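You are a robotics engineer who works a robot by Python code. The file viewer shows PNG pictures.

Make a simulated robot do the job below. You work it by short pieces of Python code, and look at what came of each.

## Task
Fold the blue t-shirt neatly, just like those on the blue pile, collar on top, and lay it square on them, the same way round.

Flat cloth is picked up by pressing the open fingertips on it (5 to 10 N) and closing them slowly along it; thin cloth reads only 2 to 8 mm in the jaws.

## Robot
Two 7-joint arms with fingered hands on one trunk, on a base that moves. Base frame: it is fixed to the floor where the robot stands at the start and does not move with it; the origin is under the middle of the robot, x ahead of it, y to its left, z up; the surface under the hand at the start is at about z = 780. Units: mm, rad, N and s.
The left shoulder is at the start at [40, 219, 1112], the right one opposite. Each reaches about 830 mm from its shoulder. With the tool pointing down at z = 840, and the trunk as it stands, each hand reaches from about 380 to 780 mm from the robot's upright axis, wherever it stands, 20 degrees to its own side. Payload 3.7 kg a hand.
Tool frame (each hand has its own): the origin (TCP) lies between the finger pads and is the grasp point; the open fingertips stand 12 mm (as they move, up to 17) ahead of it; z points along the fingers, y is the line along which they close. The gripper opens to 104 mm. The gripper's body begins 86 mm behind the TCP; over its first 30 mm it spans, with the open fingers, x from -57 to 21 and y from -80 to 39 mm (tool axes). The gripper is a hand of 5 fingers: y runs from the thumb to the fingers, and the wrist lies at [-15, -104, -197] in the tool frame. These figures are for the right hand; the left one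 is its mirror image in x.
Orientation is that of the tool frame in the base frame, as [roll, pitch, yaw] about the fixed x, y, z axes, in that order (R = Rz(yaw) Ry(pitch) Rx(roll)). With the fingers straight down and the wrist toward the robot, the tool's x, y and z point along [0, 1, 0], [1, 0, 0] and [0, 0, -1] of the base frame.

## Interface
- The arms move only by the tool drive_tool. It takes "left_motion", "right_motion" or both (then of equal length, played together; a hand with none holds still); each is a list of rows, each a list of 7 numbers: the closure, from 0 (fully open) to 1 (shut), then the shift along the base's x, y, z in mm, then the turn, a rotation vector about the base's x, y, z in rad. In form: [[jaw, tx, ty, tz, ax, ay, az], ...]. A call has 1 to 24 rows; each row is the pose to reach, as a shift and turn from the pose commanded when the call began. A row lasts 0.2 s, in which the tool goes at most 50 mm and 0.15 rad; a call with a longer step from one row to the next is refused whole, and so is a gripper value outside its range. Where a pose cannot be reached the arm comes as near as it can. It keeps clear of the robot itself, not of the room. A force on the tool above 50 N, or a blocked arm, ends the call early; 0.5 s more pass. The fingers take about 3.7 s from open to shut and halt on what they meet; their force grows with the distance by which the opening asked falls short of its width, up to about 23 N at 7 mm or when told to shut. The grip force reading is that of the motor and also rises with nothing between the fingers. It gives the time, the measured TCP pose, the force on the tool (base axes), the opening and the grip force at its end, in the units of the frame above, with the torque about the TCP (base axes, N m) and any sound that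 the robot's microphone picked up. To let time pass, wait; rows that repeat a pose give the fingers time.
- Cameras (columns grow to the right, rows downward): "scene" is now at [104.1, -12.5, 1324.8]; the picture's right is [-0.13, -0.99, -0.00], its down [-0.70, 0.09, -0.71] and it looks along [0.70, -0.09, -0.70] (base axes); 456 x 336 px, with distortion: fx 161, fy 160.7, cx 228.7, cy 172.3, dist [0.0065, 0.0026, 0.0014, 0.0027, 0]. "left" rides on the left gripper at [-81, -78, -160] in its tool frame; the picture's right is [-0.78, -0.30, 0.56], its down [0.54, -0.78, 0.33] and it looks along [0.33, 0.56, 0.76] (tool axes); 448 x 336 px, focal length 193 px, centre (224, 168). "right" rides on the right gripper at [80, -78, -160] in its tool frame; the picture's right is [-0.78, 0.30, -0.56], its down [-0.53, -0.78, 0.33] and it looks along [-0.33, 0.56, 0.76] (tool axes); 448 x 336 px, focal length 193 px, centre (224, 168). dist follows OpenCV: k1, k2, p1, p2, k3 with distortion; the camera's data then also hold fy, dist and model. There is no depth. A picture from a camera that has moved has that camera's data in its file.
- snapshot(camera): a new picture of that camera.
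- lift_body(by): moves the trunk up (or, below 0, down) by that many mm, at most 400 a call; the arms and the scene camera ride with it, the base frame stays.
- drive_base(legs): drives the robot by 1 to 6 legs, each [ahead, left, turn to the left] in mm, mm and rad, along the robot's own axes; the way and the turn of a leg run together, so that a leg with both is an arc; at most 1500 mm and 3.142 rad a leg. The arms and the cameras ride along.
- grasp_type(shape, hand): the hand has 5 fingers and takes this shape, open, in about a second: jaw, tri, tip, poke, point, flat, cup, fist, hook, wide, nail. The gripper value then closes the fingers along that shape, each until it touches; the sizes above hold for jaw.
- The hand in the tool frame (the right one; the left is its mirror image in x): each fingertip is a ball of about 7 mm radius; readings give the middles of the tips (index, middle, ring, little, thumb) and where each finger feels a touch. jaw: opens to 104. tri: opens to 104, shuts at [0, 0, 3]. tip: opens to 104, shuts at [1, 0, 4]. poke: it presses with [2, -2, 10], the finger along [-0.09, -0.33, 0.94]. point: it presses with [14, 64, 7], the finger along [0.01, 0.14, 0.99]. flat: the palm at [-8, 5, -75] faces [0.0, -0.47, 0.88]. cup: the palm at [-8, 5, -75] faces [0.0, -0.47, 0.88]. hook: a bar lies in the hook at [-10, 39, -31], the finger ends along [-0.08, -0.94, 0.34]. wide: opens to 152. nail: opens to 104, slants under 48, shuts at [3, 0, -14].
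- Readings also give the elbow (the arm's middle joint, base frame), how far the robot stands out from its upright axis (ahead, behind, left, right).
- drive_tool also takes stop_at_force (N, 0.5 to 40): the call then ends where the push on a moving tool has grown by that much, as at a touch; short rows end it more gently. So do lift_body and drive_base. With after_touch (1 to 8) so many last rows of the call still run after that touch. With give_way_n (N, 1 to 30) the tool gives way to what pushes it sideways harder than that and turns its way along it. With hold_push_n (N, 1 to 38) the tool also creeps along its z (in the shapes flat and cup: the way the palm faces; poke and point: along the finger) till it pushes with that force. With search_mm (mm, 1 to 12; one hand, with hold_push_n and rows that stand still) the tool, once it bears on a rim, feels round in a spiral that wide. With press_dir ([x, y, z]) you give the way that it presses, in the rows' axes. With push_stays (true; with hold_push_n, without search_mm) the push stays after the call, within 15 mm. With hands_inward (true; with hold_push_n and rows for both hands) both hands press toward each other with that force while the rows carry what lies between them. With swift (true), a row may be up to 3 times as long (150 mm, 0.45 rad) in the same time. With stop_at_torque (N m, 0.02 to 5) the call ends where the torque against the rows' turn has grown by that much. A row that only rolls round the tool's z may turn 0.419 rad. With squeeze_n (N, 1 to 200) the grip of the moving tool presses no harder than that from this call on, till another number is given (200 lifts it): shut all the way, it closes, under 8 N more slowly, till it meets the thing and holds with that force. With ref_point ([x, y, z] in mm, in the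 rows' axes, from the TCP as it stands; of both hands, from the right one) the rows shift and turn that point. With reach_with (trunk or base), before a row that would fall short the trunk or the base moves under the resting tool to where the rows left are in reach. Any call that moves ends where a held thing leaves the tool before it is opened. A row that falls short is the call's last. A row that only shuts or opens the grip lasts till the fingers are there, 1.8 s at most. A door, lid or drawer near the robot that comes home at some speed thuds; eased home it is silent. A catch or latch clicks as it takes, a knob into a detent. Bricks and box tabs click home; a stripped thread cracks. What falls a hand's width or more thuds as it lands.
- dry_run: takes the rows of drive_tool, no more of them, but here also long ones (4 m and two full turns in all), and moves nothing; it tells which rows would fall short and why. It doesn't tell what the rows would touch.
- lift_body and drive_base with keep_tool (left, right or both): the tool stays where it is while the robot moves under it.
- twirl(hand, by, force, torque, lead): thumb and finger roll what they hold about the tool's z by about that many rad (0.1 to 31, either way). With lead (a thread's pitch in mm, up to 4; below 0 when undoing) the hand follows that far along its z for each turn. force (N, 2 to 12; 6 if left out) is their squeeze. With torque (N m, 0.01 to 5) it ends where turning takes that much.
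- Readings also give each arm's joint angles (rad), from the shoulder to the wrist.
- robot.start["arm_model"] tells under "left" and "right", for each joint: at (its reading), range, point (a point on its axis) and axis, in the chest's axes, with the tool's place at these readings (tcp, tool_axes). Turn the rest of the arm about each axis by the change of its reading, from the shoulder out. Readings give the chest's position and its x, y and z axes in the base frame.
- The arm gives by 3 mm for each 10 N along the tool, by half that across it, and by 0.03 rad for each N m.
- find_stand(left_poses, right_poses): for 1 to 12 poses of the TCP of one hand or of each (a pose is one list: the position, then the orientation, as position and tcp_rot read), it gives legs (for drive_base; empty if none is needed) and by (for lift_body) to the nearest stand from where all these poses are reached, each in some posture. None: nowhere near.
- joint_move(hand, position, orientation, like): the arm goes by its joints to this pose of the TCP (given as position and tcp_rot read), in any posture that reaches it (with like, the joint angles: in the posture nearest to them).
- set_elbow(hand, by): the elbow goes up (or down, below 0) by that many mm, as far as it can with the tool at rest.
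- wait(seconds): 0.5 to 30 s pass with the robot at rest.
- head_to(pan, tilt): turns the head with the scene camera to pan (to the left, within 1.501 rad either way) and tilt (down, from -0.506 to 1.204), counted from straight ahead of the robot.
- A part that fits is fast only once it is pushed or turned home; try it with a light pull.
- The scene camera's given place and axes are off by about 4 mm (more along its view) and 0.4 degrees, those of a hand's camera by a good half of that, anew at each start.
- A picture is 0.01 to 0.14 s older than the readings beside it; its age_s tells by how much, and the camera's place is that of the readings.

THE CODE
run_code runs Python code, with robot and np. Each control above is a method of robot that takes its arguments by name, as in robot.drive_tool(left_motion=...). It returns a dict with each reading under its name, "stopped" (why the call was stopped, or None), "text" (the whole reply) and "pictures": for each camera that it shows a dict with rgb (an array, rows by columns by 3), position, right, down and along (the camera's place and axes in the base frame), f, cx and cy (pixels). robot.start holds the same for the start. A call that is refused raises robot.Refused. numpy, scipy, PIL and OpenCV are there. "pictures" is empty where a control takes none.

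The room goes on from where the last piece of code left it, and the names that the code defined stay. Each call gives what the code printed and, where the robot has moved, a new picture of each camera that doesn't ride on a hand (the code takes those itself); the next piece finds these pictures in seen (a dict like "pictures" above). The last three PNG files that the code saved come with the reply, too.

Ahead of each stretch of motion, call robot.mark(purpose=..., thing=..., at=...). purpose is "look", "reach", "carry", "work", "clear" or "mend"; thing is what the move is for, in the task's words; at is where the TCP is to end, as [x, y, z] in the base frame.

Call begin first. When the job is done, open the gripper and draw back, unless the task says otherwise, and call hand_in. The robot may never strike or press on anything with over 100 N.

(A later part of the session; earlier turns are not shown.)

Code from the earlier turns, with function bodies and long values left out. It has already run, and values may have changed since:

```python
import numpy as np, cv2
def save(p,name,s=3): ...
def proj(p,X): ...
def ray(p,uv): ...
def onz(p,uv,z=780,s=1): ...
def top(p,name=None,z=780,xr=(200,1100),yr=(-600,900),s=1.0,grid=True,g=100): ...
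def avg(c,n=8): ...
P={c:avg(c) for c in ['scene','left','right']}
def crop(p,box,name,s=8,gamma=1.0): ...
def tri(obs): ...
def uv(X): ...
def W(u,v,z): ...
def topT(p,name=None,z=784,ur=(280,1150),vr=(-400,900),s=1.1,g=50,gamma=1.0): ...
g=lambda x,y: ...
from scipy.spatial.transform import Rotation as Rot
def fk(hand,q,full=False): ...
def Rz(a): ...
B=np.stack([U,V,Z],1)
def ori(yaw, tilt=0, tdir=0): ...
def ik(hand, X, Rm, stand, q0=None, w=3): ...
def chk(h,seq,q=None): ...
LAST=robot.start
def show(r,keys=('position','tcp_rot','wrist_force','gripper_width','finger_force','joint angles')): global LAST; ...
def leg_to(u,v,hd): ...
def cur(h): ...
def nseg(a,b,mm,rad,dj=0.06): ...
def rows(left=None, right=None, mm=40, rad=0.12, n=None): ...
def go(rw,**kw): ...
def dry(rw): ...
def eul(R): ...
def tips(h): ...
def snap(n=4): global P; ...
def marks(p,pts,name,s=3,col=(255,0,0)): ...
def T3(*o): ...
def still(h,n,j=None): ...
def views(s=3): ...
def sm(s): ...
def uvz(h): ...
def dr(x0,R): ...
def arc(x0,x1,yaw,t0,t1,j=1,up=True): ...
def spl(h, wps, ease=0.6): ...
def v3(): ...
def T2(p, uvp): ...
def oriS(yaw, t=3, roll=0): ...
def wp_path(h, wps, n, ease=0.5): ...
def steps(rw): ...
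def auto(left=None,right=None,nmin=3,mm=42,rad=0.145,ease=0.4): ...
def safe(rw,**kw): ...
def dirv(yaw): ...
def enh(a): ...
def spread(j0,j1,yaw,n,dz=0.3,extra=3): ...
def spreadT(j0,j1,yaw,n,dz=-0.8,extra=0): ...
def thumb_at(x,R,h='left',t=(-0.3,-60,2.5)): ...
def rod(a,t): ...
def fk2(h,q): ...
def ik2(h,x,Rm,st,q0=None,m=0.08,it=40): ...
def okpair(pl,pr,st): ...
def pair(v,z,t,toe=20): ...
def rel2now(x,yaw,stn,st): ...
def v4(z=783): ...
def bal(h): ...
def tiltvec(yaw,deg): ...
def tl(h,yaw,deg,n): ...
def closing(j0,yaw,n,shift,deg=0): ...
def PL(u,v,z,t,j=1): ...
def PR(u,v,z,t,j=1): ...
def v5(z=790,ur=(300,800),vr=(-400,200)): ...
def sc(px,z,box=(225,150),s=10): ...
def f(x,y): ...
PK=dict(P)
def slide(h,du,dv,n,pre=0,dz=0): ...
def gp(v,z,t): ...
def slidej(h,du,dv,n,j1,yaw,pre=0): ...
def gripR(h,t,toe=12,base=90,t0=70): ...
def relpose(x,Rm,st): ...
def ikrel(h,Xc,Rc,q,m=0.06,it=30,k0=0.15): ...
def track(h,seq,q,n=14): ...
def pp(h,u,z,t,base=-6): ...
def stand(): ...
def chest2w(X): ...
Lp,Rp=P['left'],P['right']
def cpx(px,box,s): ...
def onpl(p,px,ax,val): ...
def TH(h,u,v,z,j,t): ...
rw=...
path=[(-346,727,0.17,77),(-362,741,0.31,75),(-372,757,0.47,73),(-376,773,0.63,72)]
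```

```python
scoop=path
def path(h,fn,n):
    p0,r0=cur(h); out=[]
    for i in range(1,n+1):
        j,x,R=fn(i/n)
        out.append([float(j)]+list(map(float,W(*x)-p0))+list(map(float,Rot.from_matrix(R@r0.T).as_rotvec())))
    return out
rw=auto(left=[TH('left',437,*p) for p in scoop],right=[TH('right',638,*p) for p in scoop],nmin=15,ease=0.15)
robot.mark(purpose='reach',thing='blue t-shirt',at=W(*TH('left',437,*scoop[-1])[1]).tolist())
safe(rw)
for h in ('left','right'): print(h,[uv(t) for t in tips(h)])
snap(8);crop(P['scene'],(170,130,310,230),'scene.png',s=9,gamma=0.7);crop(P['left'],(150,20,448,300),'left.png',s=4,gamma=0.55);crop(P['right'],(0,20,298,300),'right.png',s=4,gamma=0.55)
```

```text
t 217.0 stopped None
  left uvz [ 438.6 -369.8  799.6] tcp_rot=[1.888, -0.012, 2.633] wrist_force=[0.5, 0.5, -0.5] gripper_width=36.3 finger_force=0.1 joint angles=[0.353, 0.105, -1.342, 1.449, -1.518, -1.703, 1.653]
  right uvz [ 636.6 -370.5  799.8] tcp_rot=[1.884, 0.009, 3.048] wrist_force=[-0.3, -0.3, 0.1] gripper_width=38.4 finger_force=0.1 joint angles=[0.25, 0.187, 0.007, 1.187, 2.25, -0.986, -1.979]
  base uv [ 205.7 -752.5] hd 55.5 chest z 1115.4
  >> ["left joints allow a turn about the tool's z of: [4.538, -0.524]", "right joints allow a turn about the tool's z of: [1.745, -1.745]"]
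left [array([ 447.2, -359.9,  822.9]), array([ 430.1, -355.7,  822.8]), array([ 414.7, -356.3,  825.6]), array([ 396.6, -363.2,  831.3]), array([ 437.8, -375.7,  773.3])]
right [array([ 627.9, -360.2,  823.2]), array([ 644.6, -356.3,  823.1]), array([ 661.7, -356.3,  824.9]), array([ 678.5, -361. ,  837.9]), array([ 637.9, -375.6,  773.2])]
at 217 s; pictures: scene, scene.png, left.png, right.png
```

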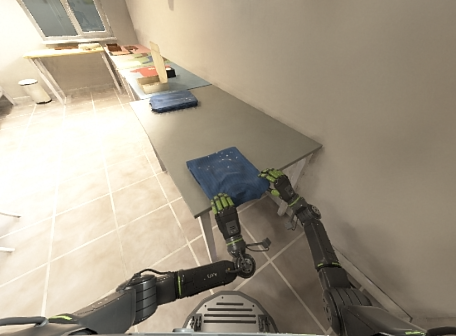

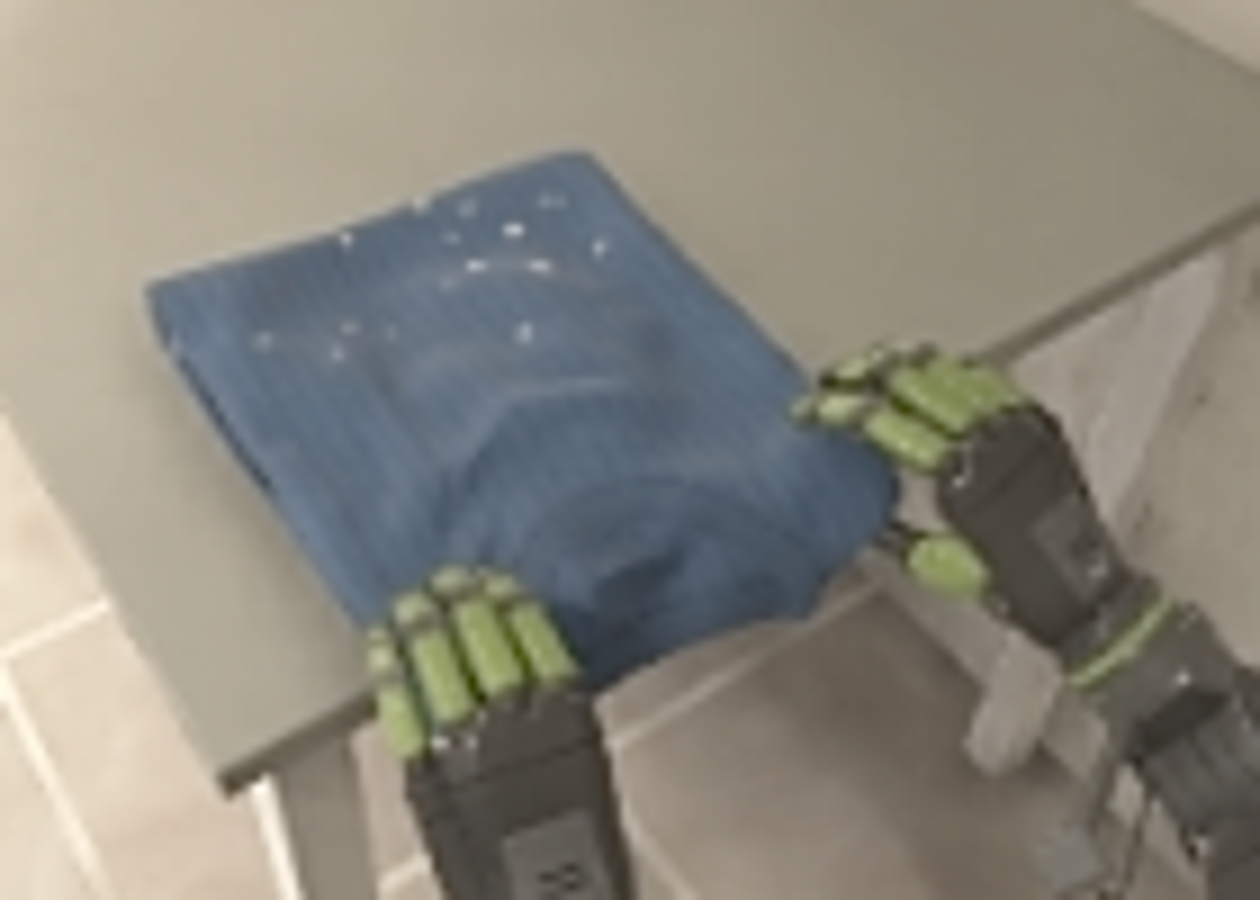

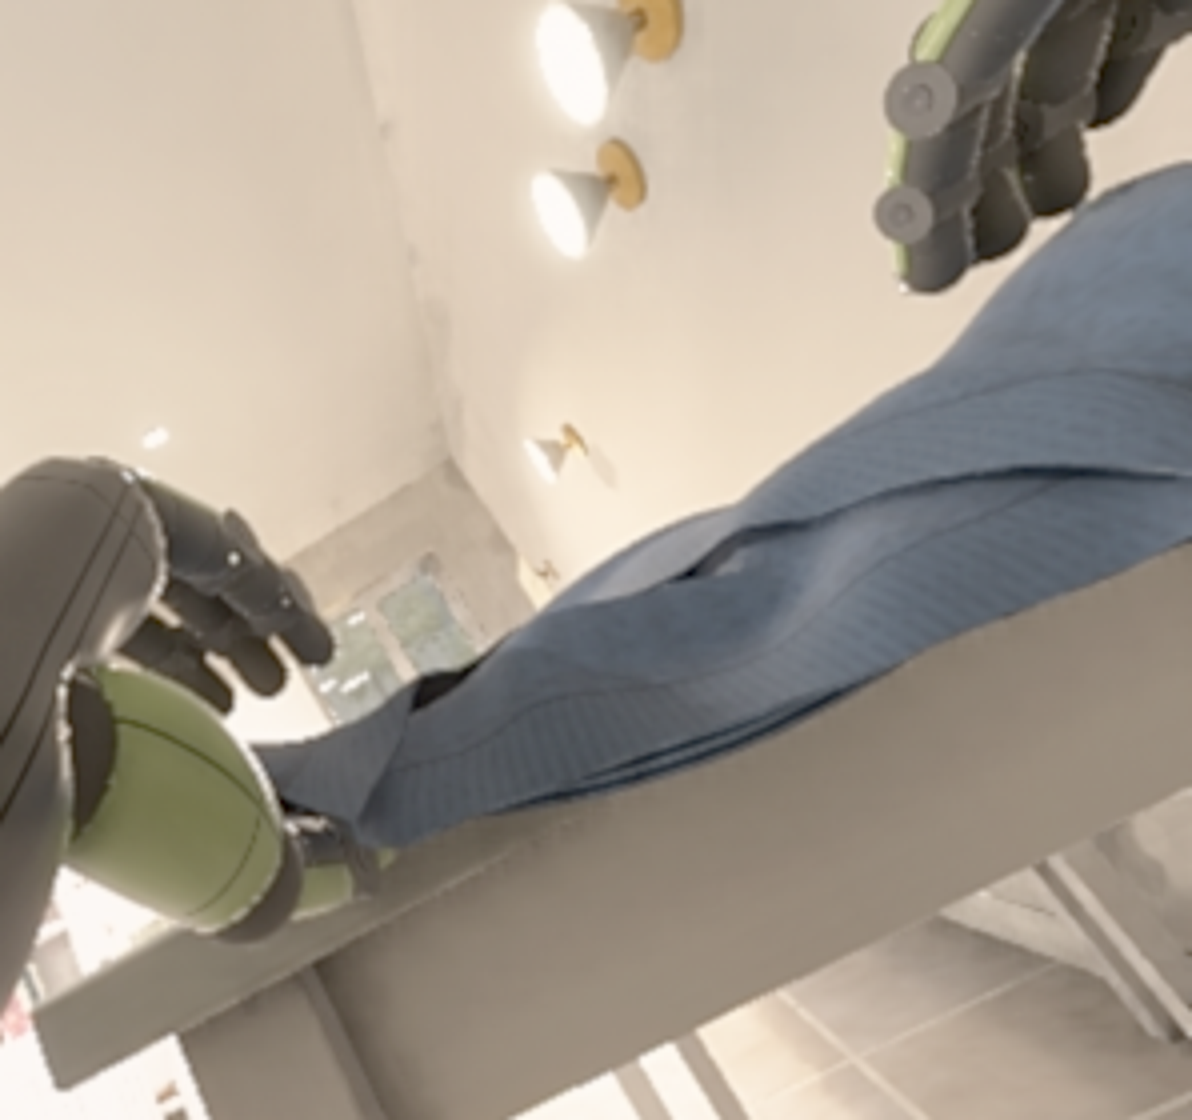

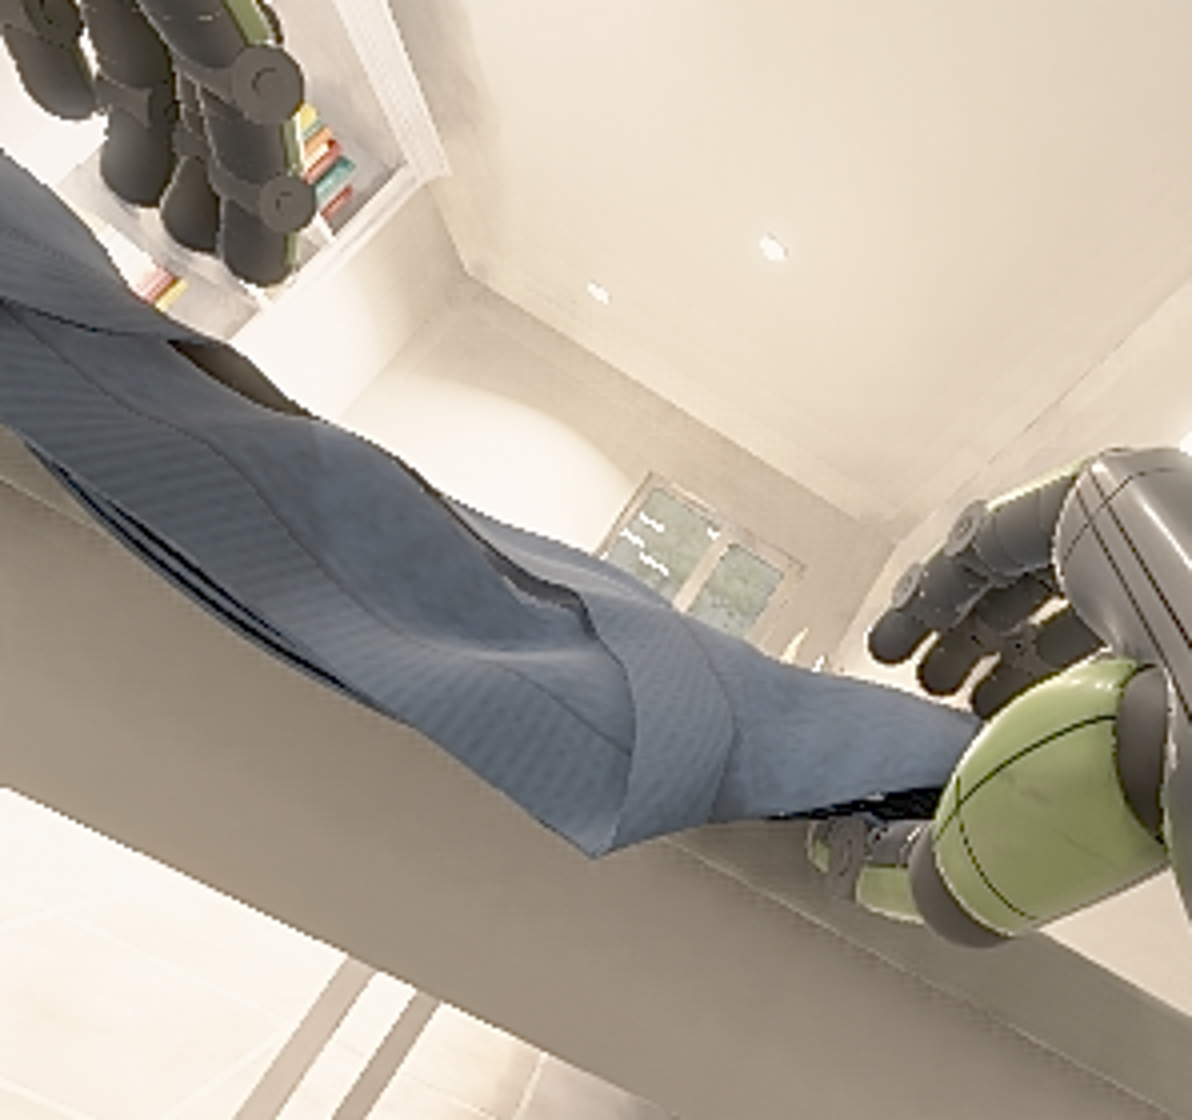

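```python
def THc(h,u,v,z,j,t,jc):
    a=TH(h,u,v,z,j,t);return (jc,a[1],a[2])
rw=auto(left=[THc('left',437,-375,777,0.93,72,1)],right=[THc('right',638,-375,777,0.93,72,1)],nmin=8,ease=0.1)
for k in rw: rw[k]+= [rw[k][-1]]*3
safe(rw)
for h in ('left','right'): print(h,[uv(t) for t in tips(h)])
snap(8);crop(P['scene'],(170,130,310,230),'scene.png',s=9,gamma=0.7);crop(P['left'],(150,20,448,300),'left.png',s=4,gamma=0.55);crop(P['right'],(0,20,298,300),'right.png',s=4,gamma=0.55)
```

```text
t 219.8 stopped None
  left uvz [ 437.  -373.8  789.2] tcp_rot=[1.881, -0.006, 2.633] wrist_force=[1.2, 0.5, 1.0] gripper_width=10.1 finger_force=23.2 joint angles=[0.34, 0.093, -1.349, 1.407, -1.532, -1.714, 1.693]
  right uvz [ 637.3 -373.6  789.3] tcp_rot=[1.882, 0.009, 3.048] wrist_force=[0.2, -0.4, 1.0] gripper_width=10.3 finger_force=22.9 joint angles=[0.253, 0.18, 0.019, 1.143, 2.257, -1.021, -2.011]
  base uv [ 205.7 -752.5] hd 55.5 chest z 1115.4
  >> ["left joints allow a turn about the tool's z of: [4.538, -0.524]", "right joints allow a turn about the tool's z of: [1.745, -1.745]"]
left [array([ 443.2, -366.6,  801. ]), array([ 427.1, -364.9,  800.6]), array([ 410.2, -364.9,  798. ]), array([ 393. , -372.8,  802.2]), array([ 438. , -375.3,  784.7])]
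right [array([ 630.5, -366.8,  800.2]), array([ 646.2, -365. ,  800.6]), array([ 664.5, -365.7,  797.2]), array([ 680.7, -373. ,  801.6]), array([ 636.5, -374.2,  783.2])]
at 220 s; pictures: scene, scene.png, left.png, right.png
```

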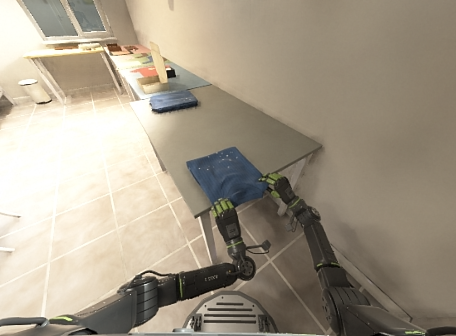

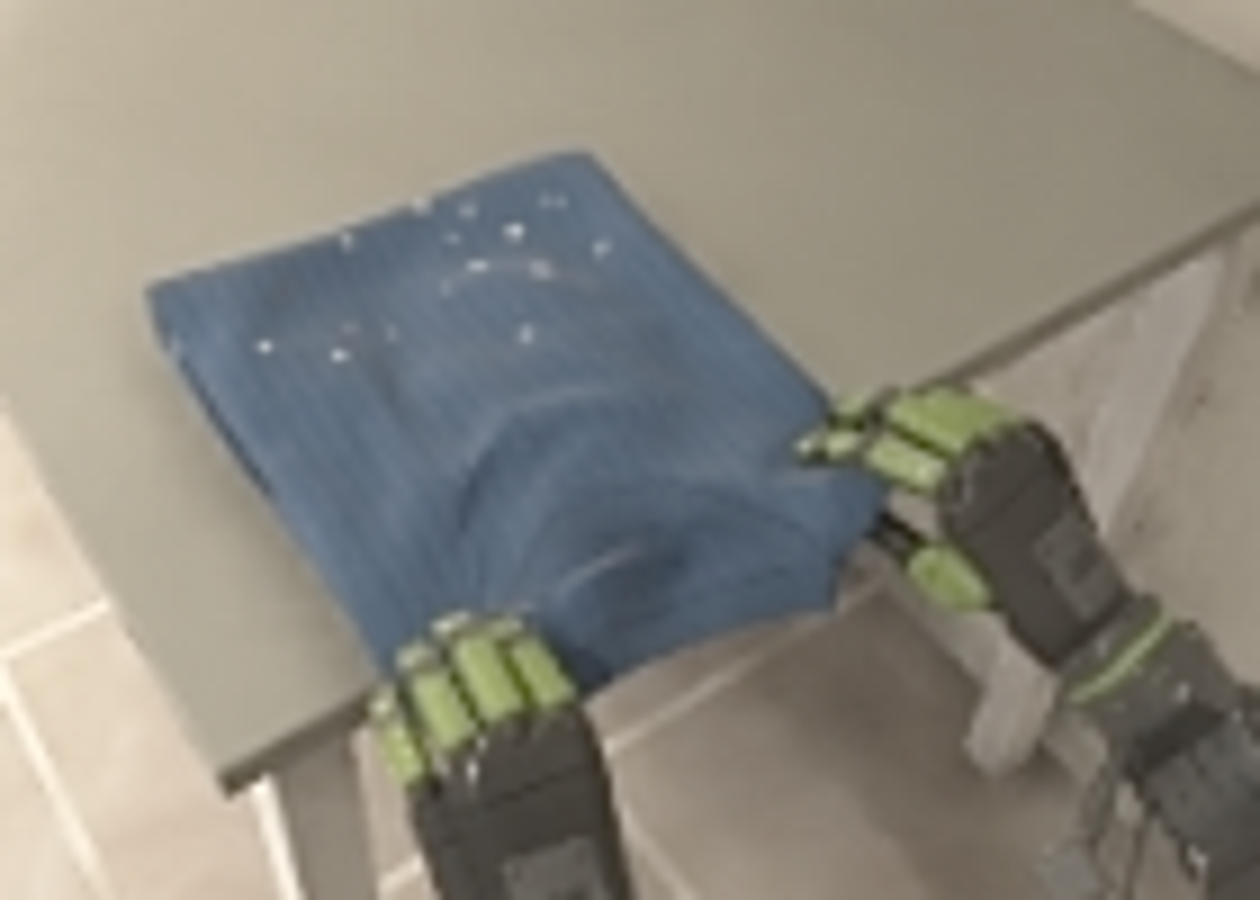

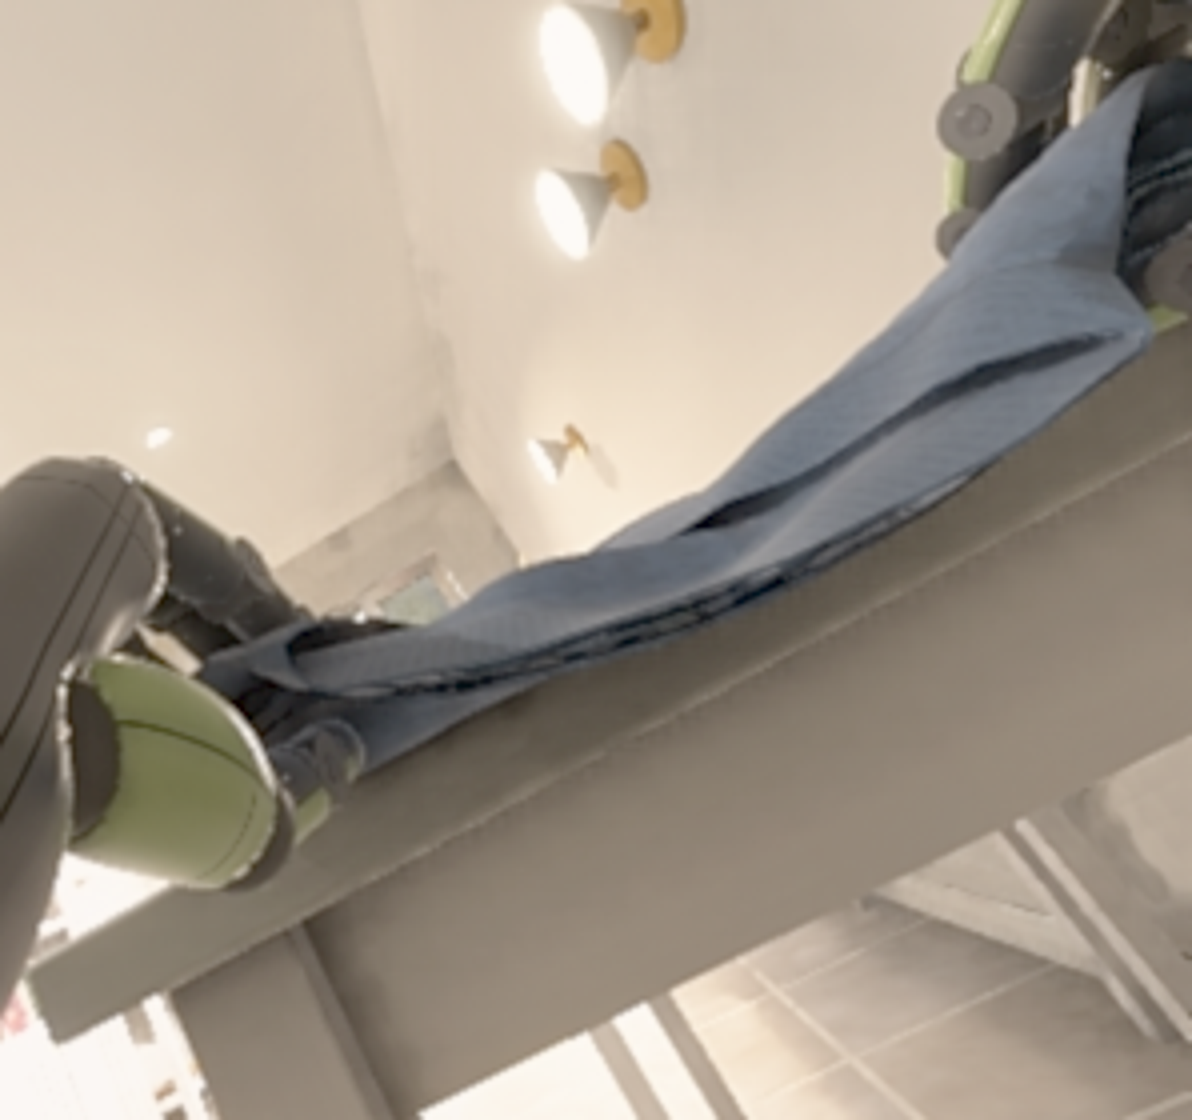

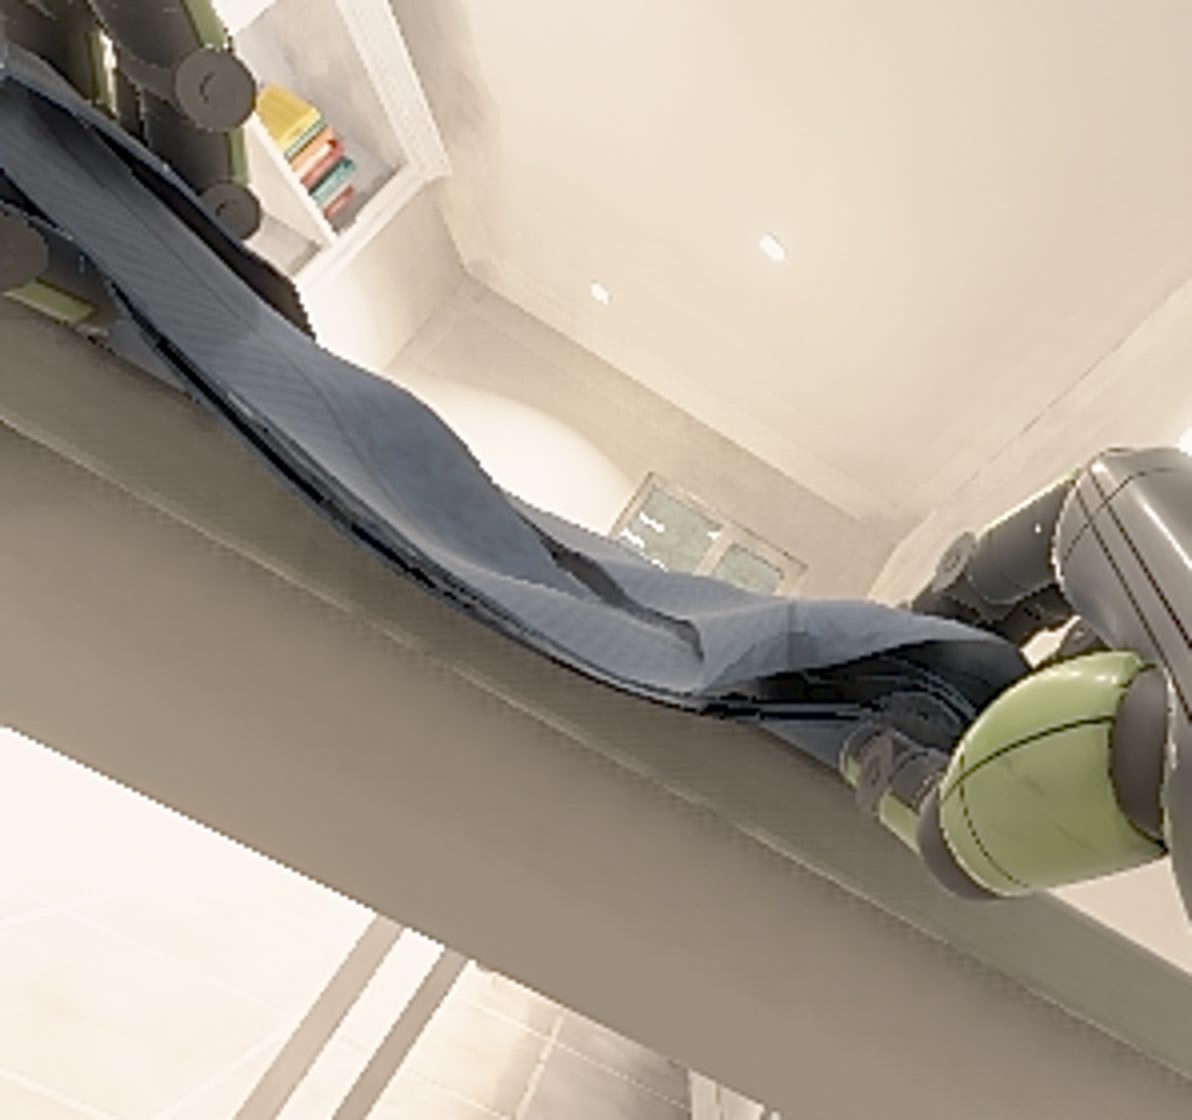

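```python
robot.mark(purpose='carry',thing='blue t-shirt',at=W(437,-290,1085).tolist())
wps=[(-368,835,66),(-345,925,57),(-315,1015,49),(-290,1085,45)]
rw=auto(left=[(1,(436.5,v,z),gripR('left',t)) for v,z,t in wps],right=[(1,(638,v,z),gripR('right',t)) for v,z,t in wps],nmin=14)
safe(rw)
views()
```

```text
t 223.7 stopped None
  left uvz [ 437.4 -289.5 1084.8] tcp_rot=[2.345, 0.089, 2.651] wrist_force=[0.5, 0.6, -0.9] gripper_width=8.3 finger_force=22.9 joint angles=[0.871, -0.026, -0.798, 2.077, -0.738, -1.902, 0.738]
  right uvz [ 637.3 -290.1 1084.1] tcp_rot=[2.345, -0.091, 3.035] wrist_force=[0.5, -0.3, -0.5] gripper_width=2.3 finger_force=23.4 joint angles=[1.093, 0.644, -0.707, 1.587, 1.382, -0.667, -0.12]
  base uv [ 205.7 -752.5] hd 55.5 chest z 1114.9
  >> ["left joints allow a turn about the tool's z of: [4.887, -0.524]", "right joints allow a turn about the tool's z of: [3.316, -1.92]"]
at 224 s; pictures: scene, scene.png, left.png, right.png
```

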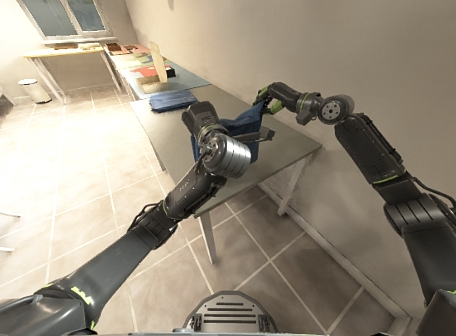

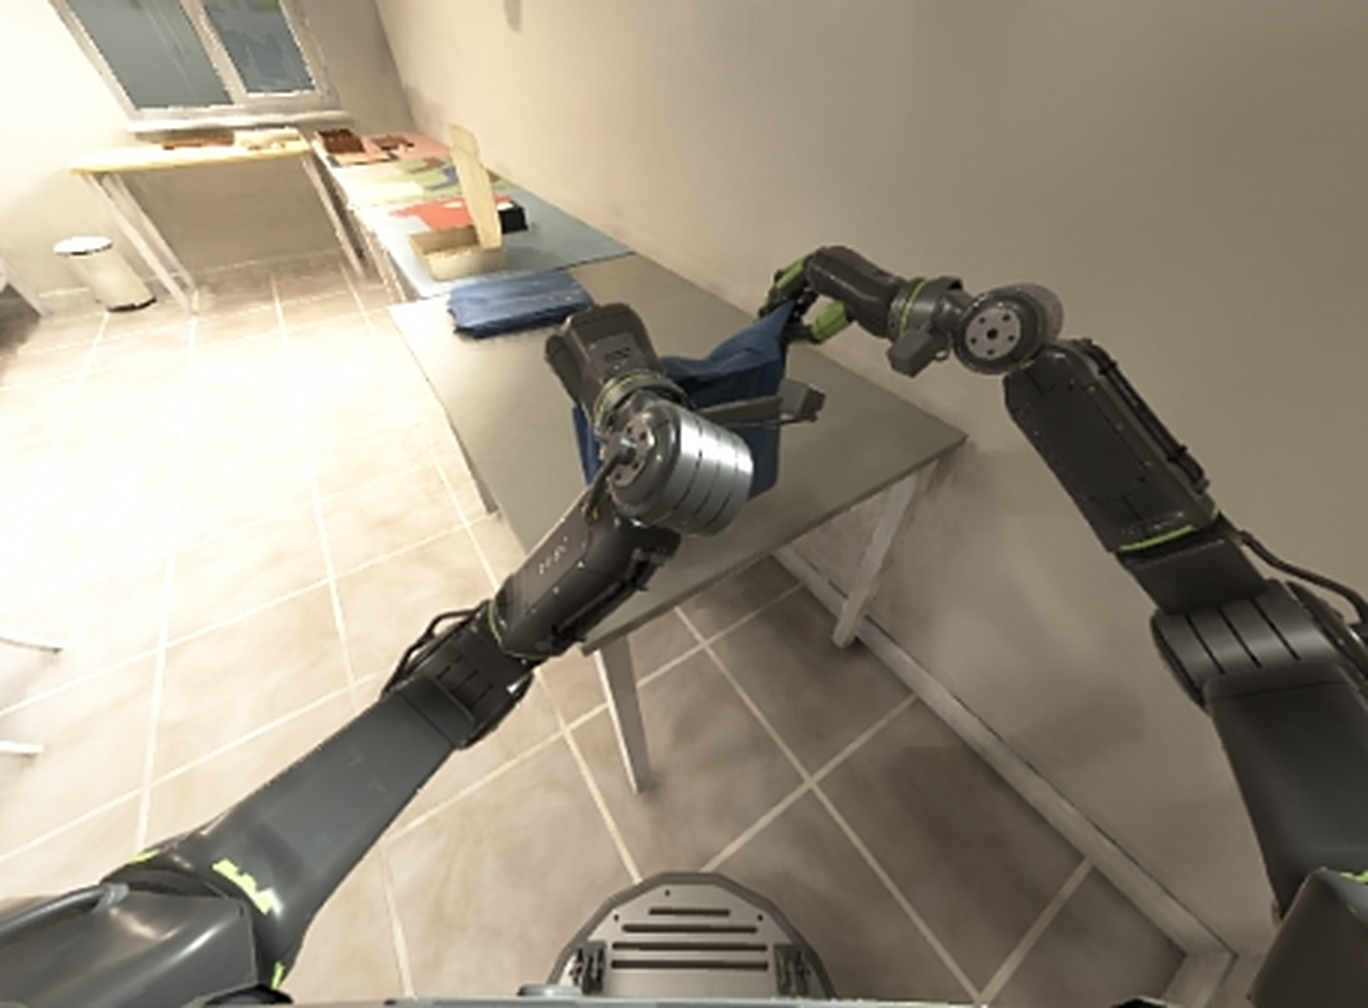

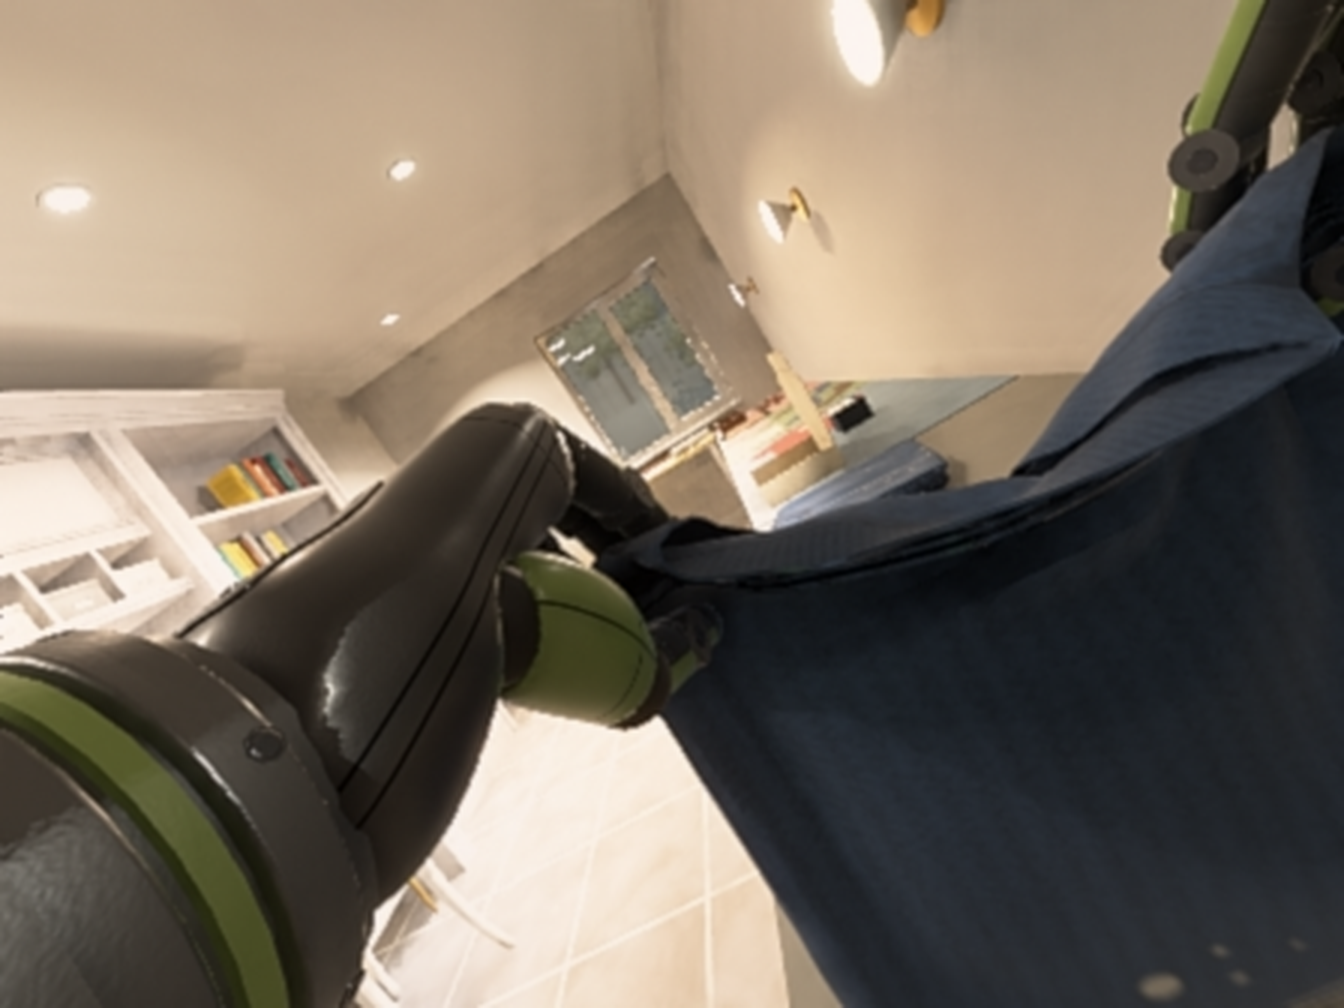

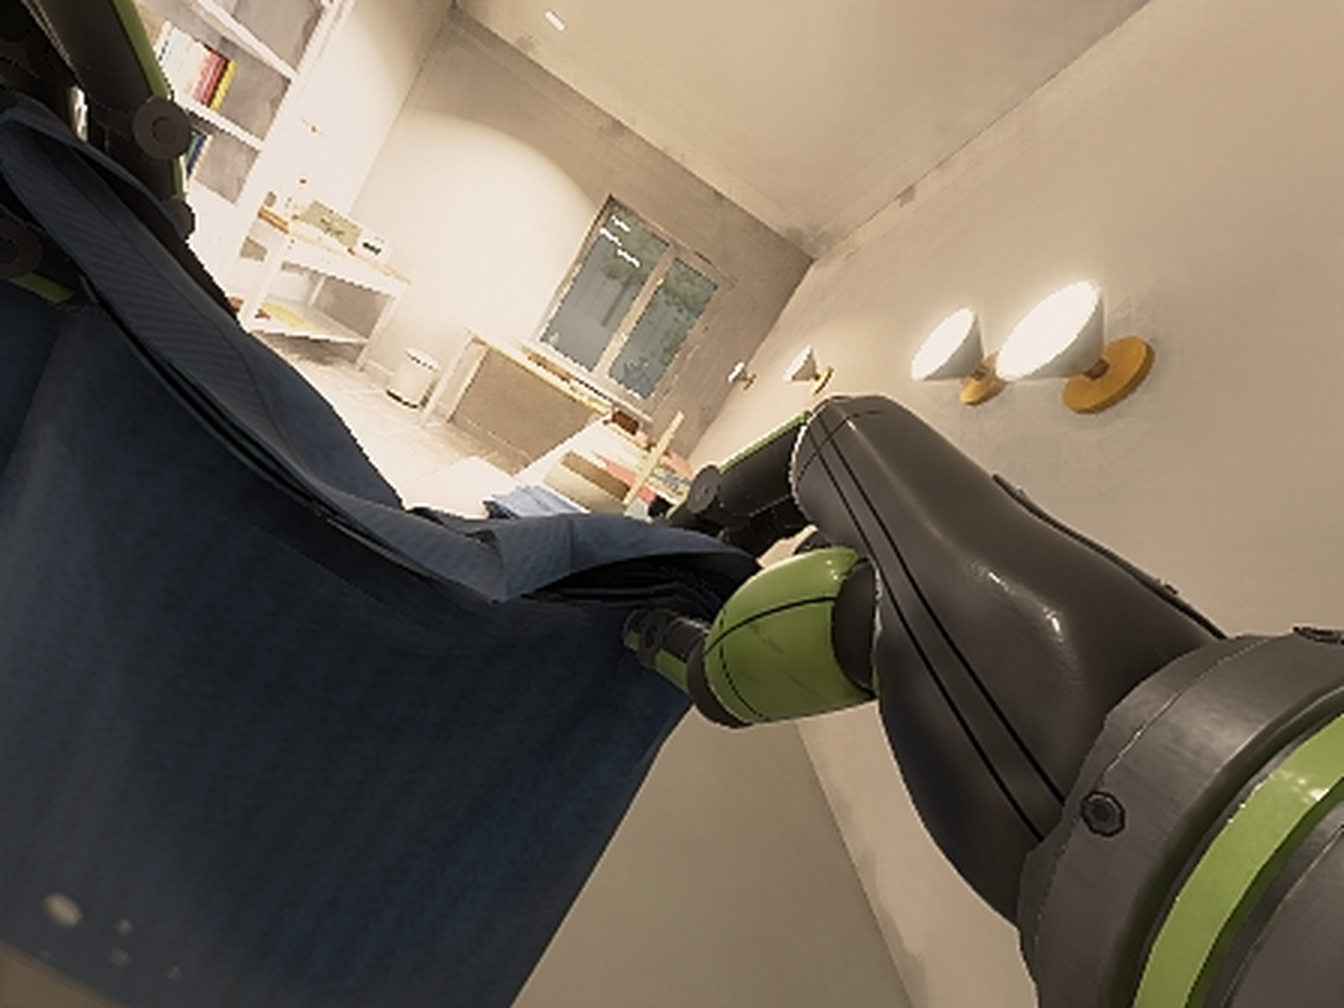

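```python
print(LAST['left_fingertips'],LAST['right_fingertips'])
snap(10);crop(P['right'],(130,150,290,260),'right.png',s=8,gamma=0.4);crop(P['left'],(180,150,340,260),'left.png',s=8,gamma=0.4);crop(P['scene'],(170,70,310,190),'scene.png',s=9,gamma=0.7)
```

```text
[[-5.8, 13.0, 3.3], [12.1, 11.7, 3.1], [28.2, 8.3, 0.6], [43.2, 7.9, -12.5], [-1.5, -5.0, 0.9]] [[9.7, 9.6, 5.2], [-12.1, 11.9, 4.0], [-28.4, 3.3, 1.1], [-43.2, 5.0, -12.1], [2.6, -8.3, 2.6]]
at 225 s; pictures: right.png, left.png, scene.png
```

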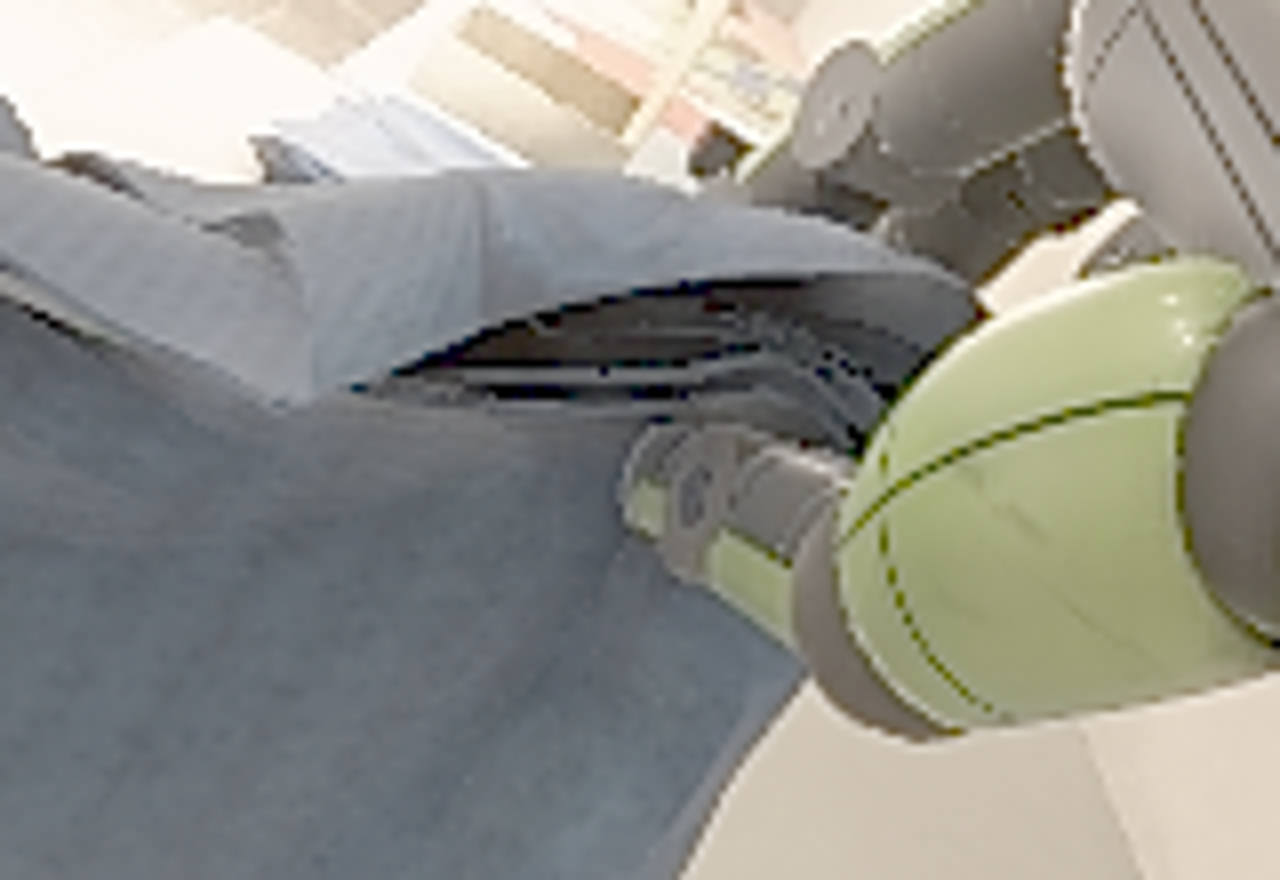

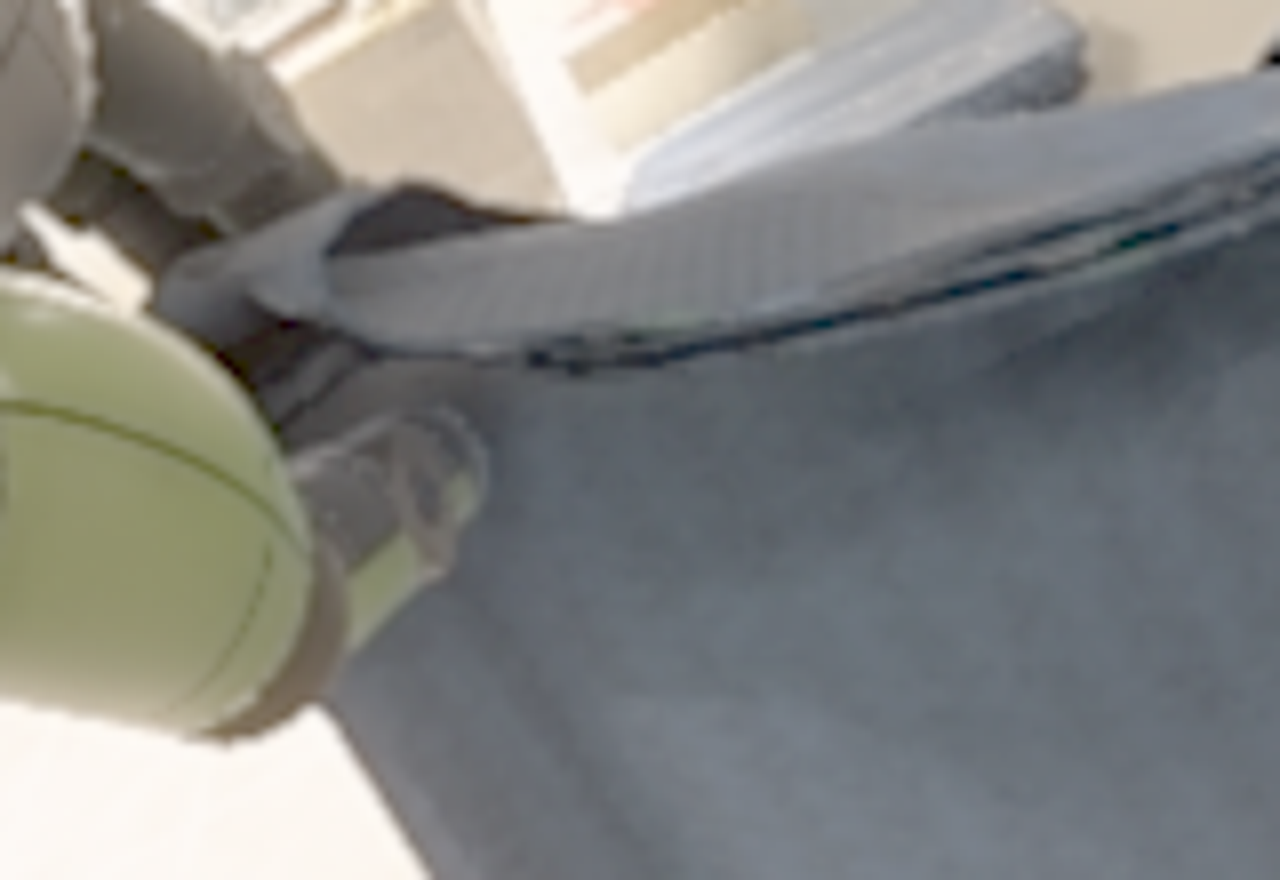

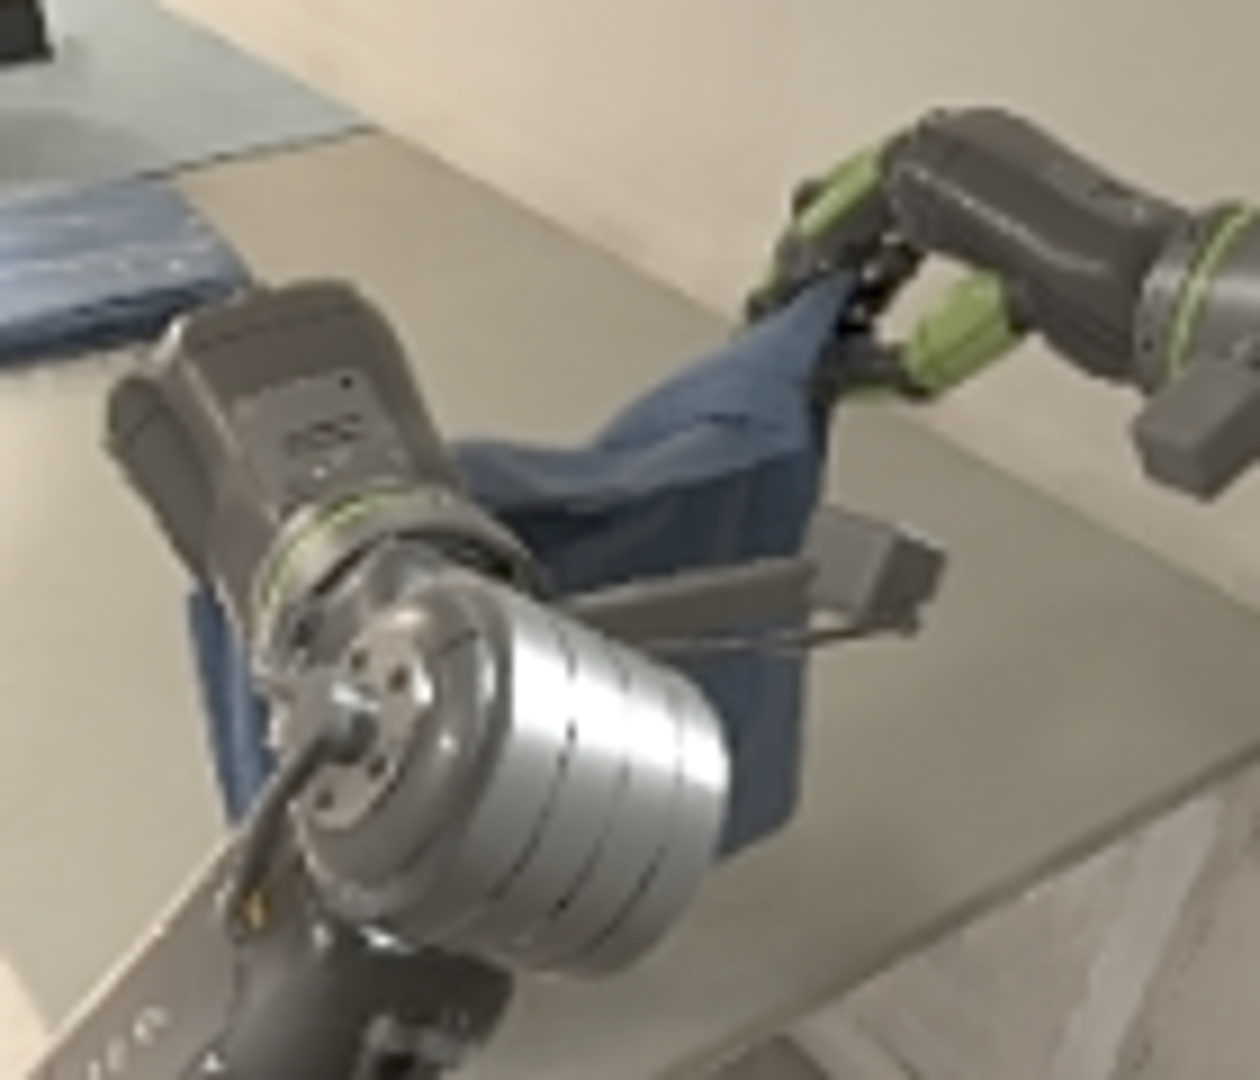

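```python
S_=P['scene']
for px in [(62,650),(42,750),(45,313)]: print(px,uv(onz(S_,px,0,3)))
print([uv(onz(PK['scene'],px,0,1)) for px in [(55,229),(48,262)]])
save(PK['scene'],'a.png',3)
for sp in ((-80,745,-6,1216),(-40,741,-6,1216),(0,737,-6,1216),(40,733,-6,1216)):
    for h in ('left',):
        seq=[relpose(uvz(h),cur(h)[1],stand())]+[relpose(*pp(h,*p),sp) for p in ((800,1175,45),(740,1080,45),(620,940,50),(490,835,60),(440,825,62))]
        print(sp,h)
        for o in track(h,seq,LAST[h+'_joint angles']): print('   ',*o)
```

```text
(62, 650) [-870.1 1000.9    0. ]
(42, 750) [-859.5  648.6    0. ]
(45, 313) [-1363.5  4237.6     0. ]
[array([-857.4, 1108.1,    0. ]), array([-848.7,  786.9,    0. ])]
(-80, 745, -6, 1216) left
    [ 1.57 -0.06 -1.22  0.09  1.48 -0.15 -0.18] 31.4 [355. 197.   4.]
    [ 1.27  0.18 -1.03  0.69  0.2  -0.28  0.91] 27.0 [342. 261. -82.]
    [ 0.61  0.25 -0.61  1.28 -0.57 -0.32  1.15] 0.0 [ 228.  288. -245.]
    [ 0.04 -0.19  0.05  1.38 -0.86  0.35  0.7 ] 0.0 [  71.  161. -310.]
    [-0.1  -0.08 -0.1   1.47 -0.36  0.37  0.3 ] 0.0 [  25.  193. -316.]
(-40, 741, -6, 1216) left
    [ 1.44  0.05 -0.74  0.45  0.58 -0.34  0.26] 0.0 [355. 222. -25.]
    [ 1.06  0.23 -0.73  1.05  0.14 -0.49  0.69] 0.0 [ 318.  281. -138.]
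    [ 0.46  0.25 -0.52  1.47 -0.45 -0.37  0.93] 0.0 [ 191.  288. -270.]
    [-0.09 -0.16 -0.01  1.51 -0.78  0.33  0.65] 0.0 [  30.  168. -313.]
    [-0.23 -0.07 -0.12  1.58 -0.32  0.38  0.25] 0.0 [ -13.  197. -312.]
(0, 737, -6, 1216) left
    [ 1.26  0.17 -0.66  0.93  0.33 -0.58  0.47] 0.0 [342. 262. -81.]
    [ 0.95  0.3  -0.69  1.31  0.09 -0.62  0.72] 0.0 [ 297.  301. -166.]
    [ 0.35  0.3  -0.53  1.65 -0.48 -0.44  0.96] 0.0 [ 161.  303. -281.]
    [-0.22 -0.18 -0.    1.63 -0.82  0.35  0.67] 0.0 [  -9.  162. -308.]
    [-0.35 -0.06 -0.13  1.67 -0.3   0.4   0.22] 0.0 [ -51.  197. -304.]
(40, 733, -6, 1216) left
    [ 1.13  0.23 -0.6   1.22  0.25 -0.74  0.52] 0.0 [ 328.  281. -116.]
    [ 0.84  0.34 -0.65  1.52  0.06 -0.73  0.72] 0.0 [ 276.  315. -189.]
    [ 0.25  0.33 -0.53  1.8  -0.51 -0.49  0.97] 0.0 [ 129.  314. -289.]
    [-0.34 -0.2  -0.01  1.72 -0.82  0.39  0.65] 0.0 [ -47.  158. -299.]
    [-0.47 -0.05 -0.15  1.74 -0.26  0.45  0.17] 0.0 [ -86.  201. -291.]
at 225 s; pictures: a.png
```

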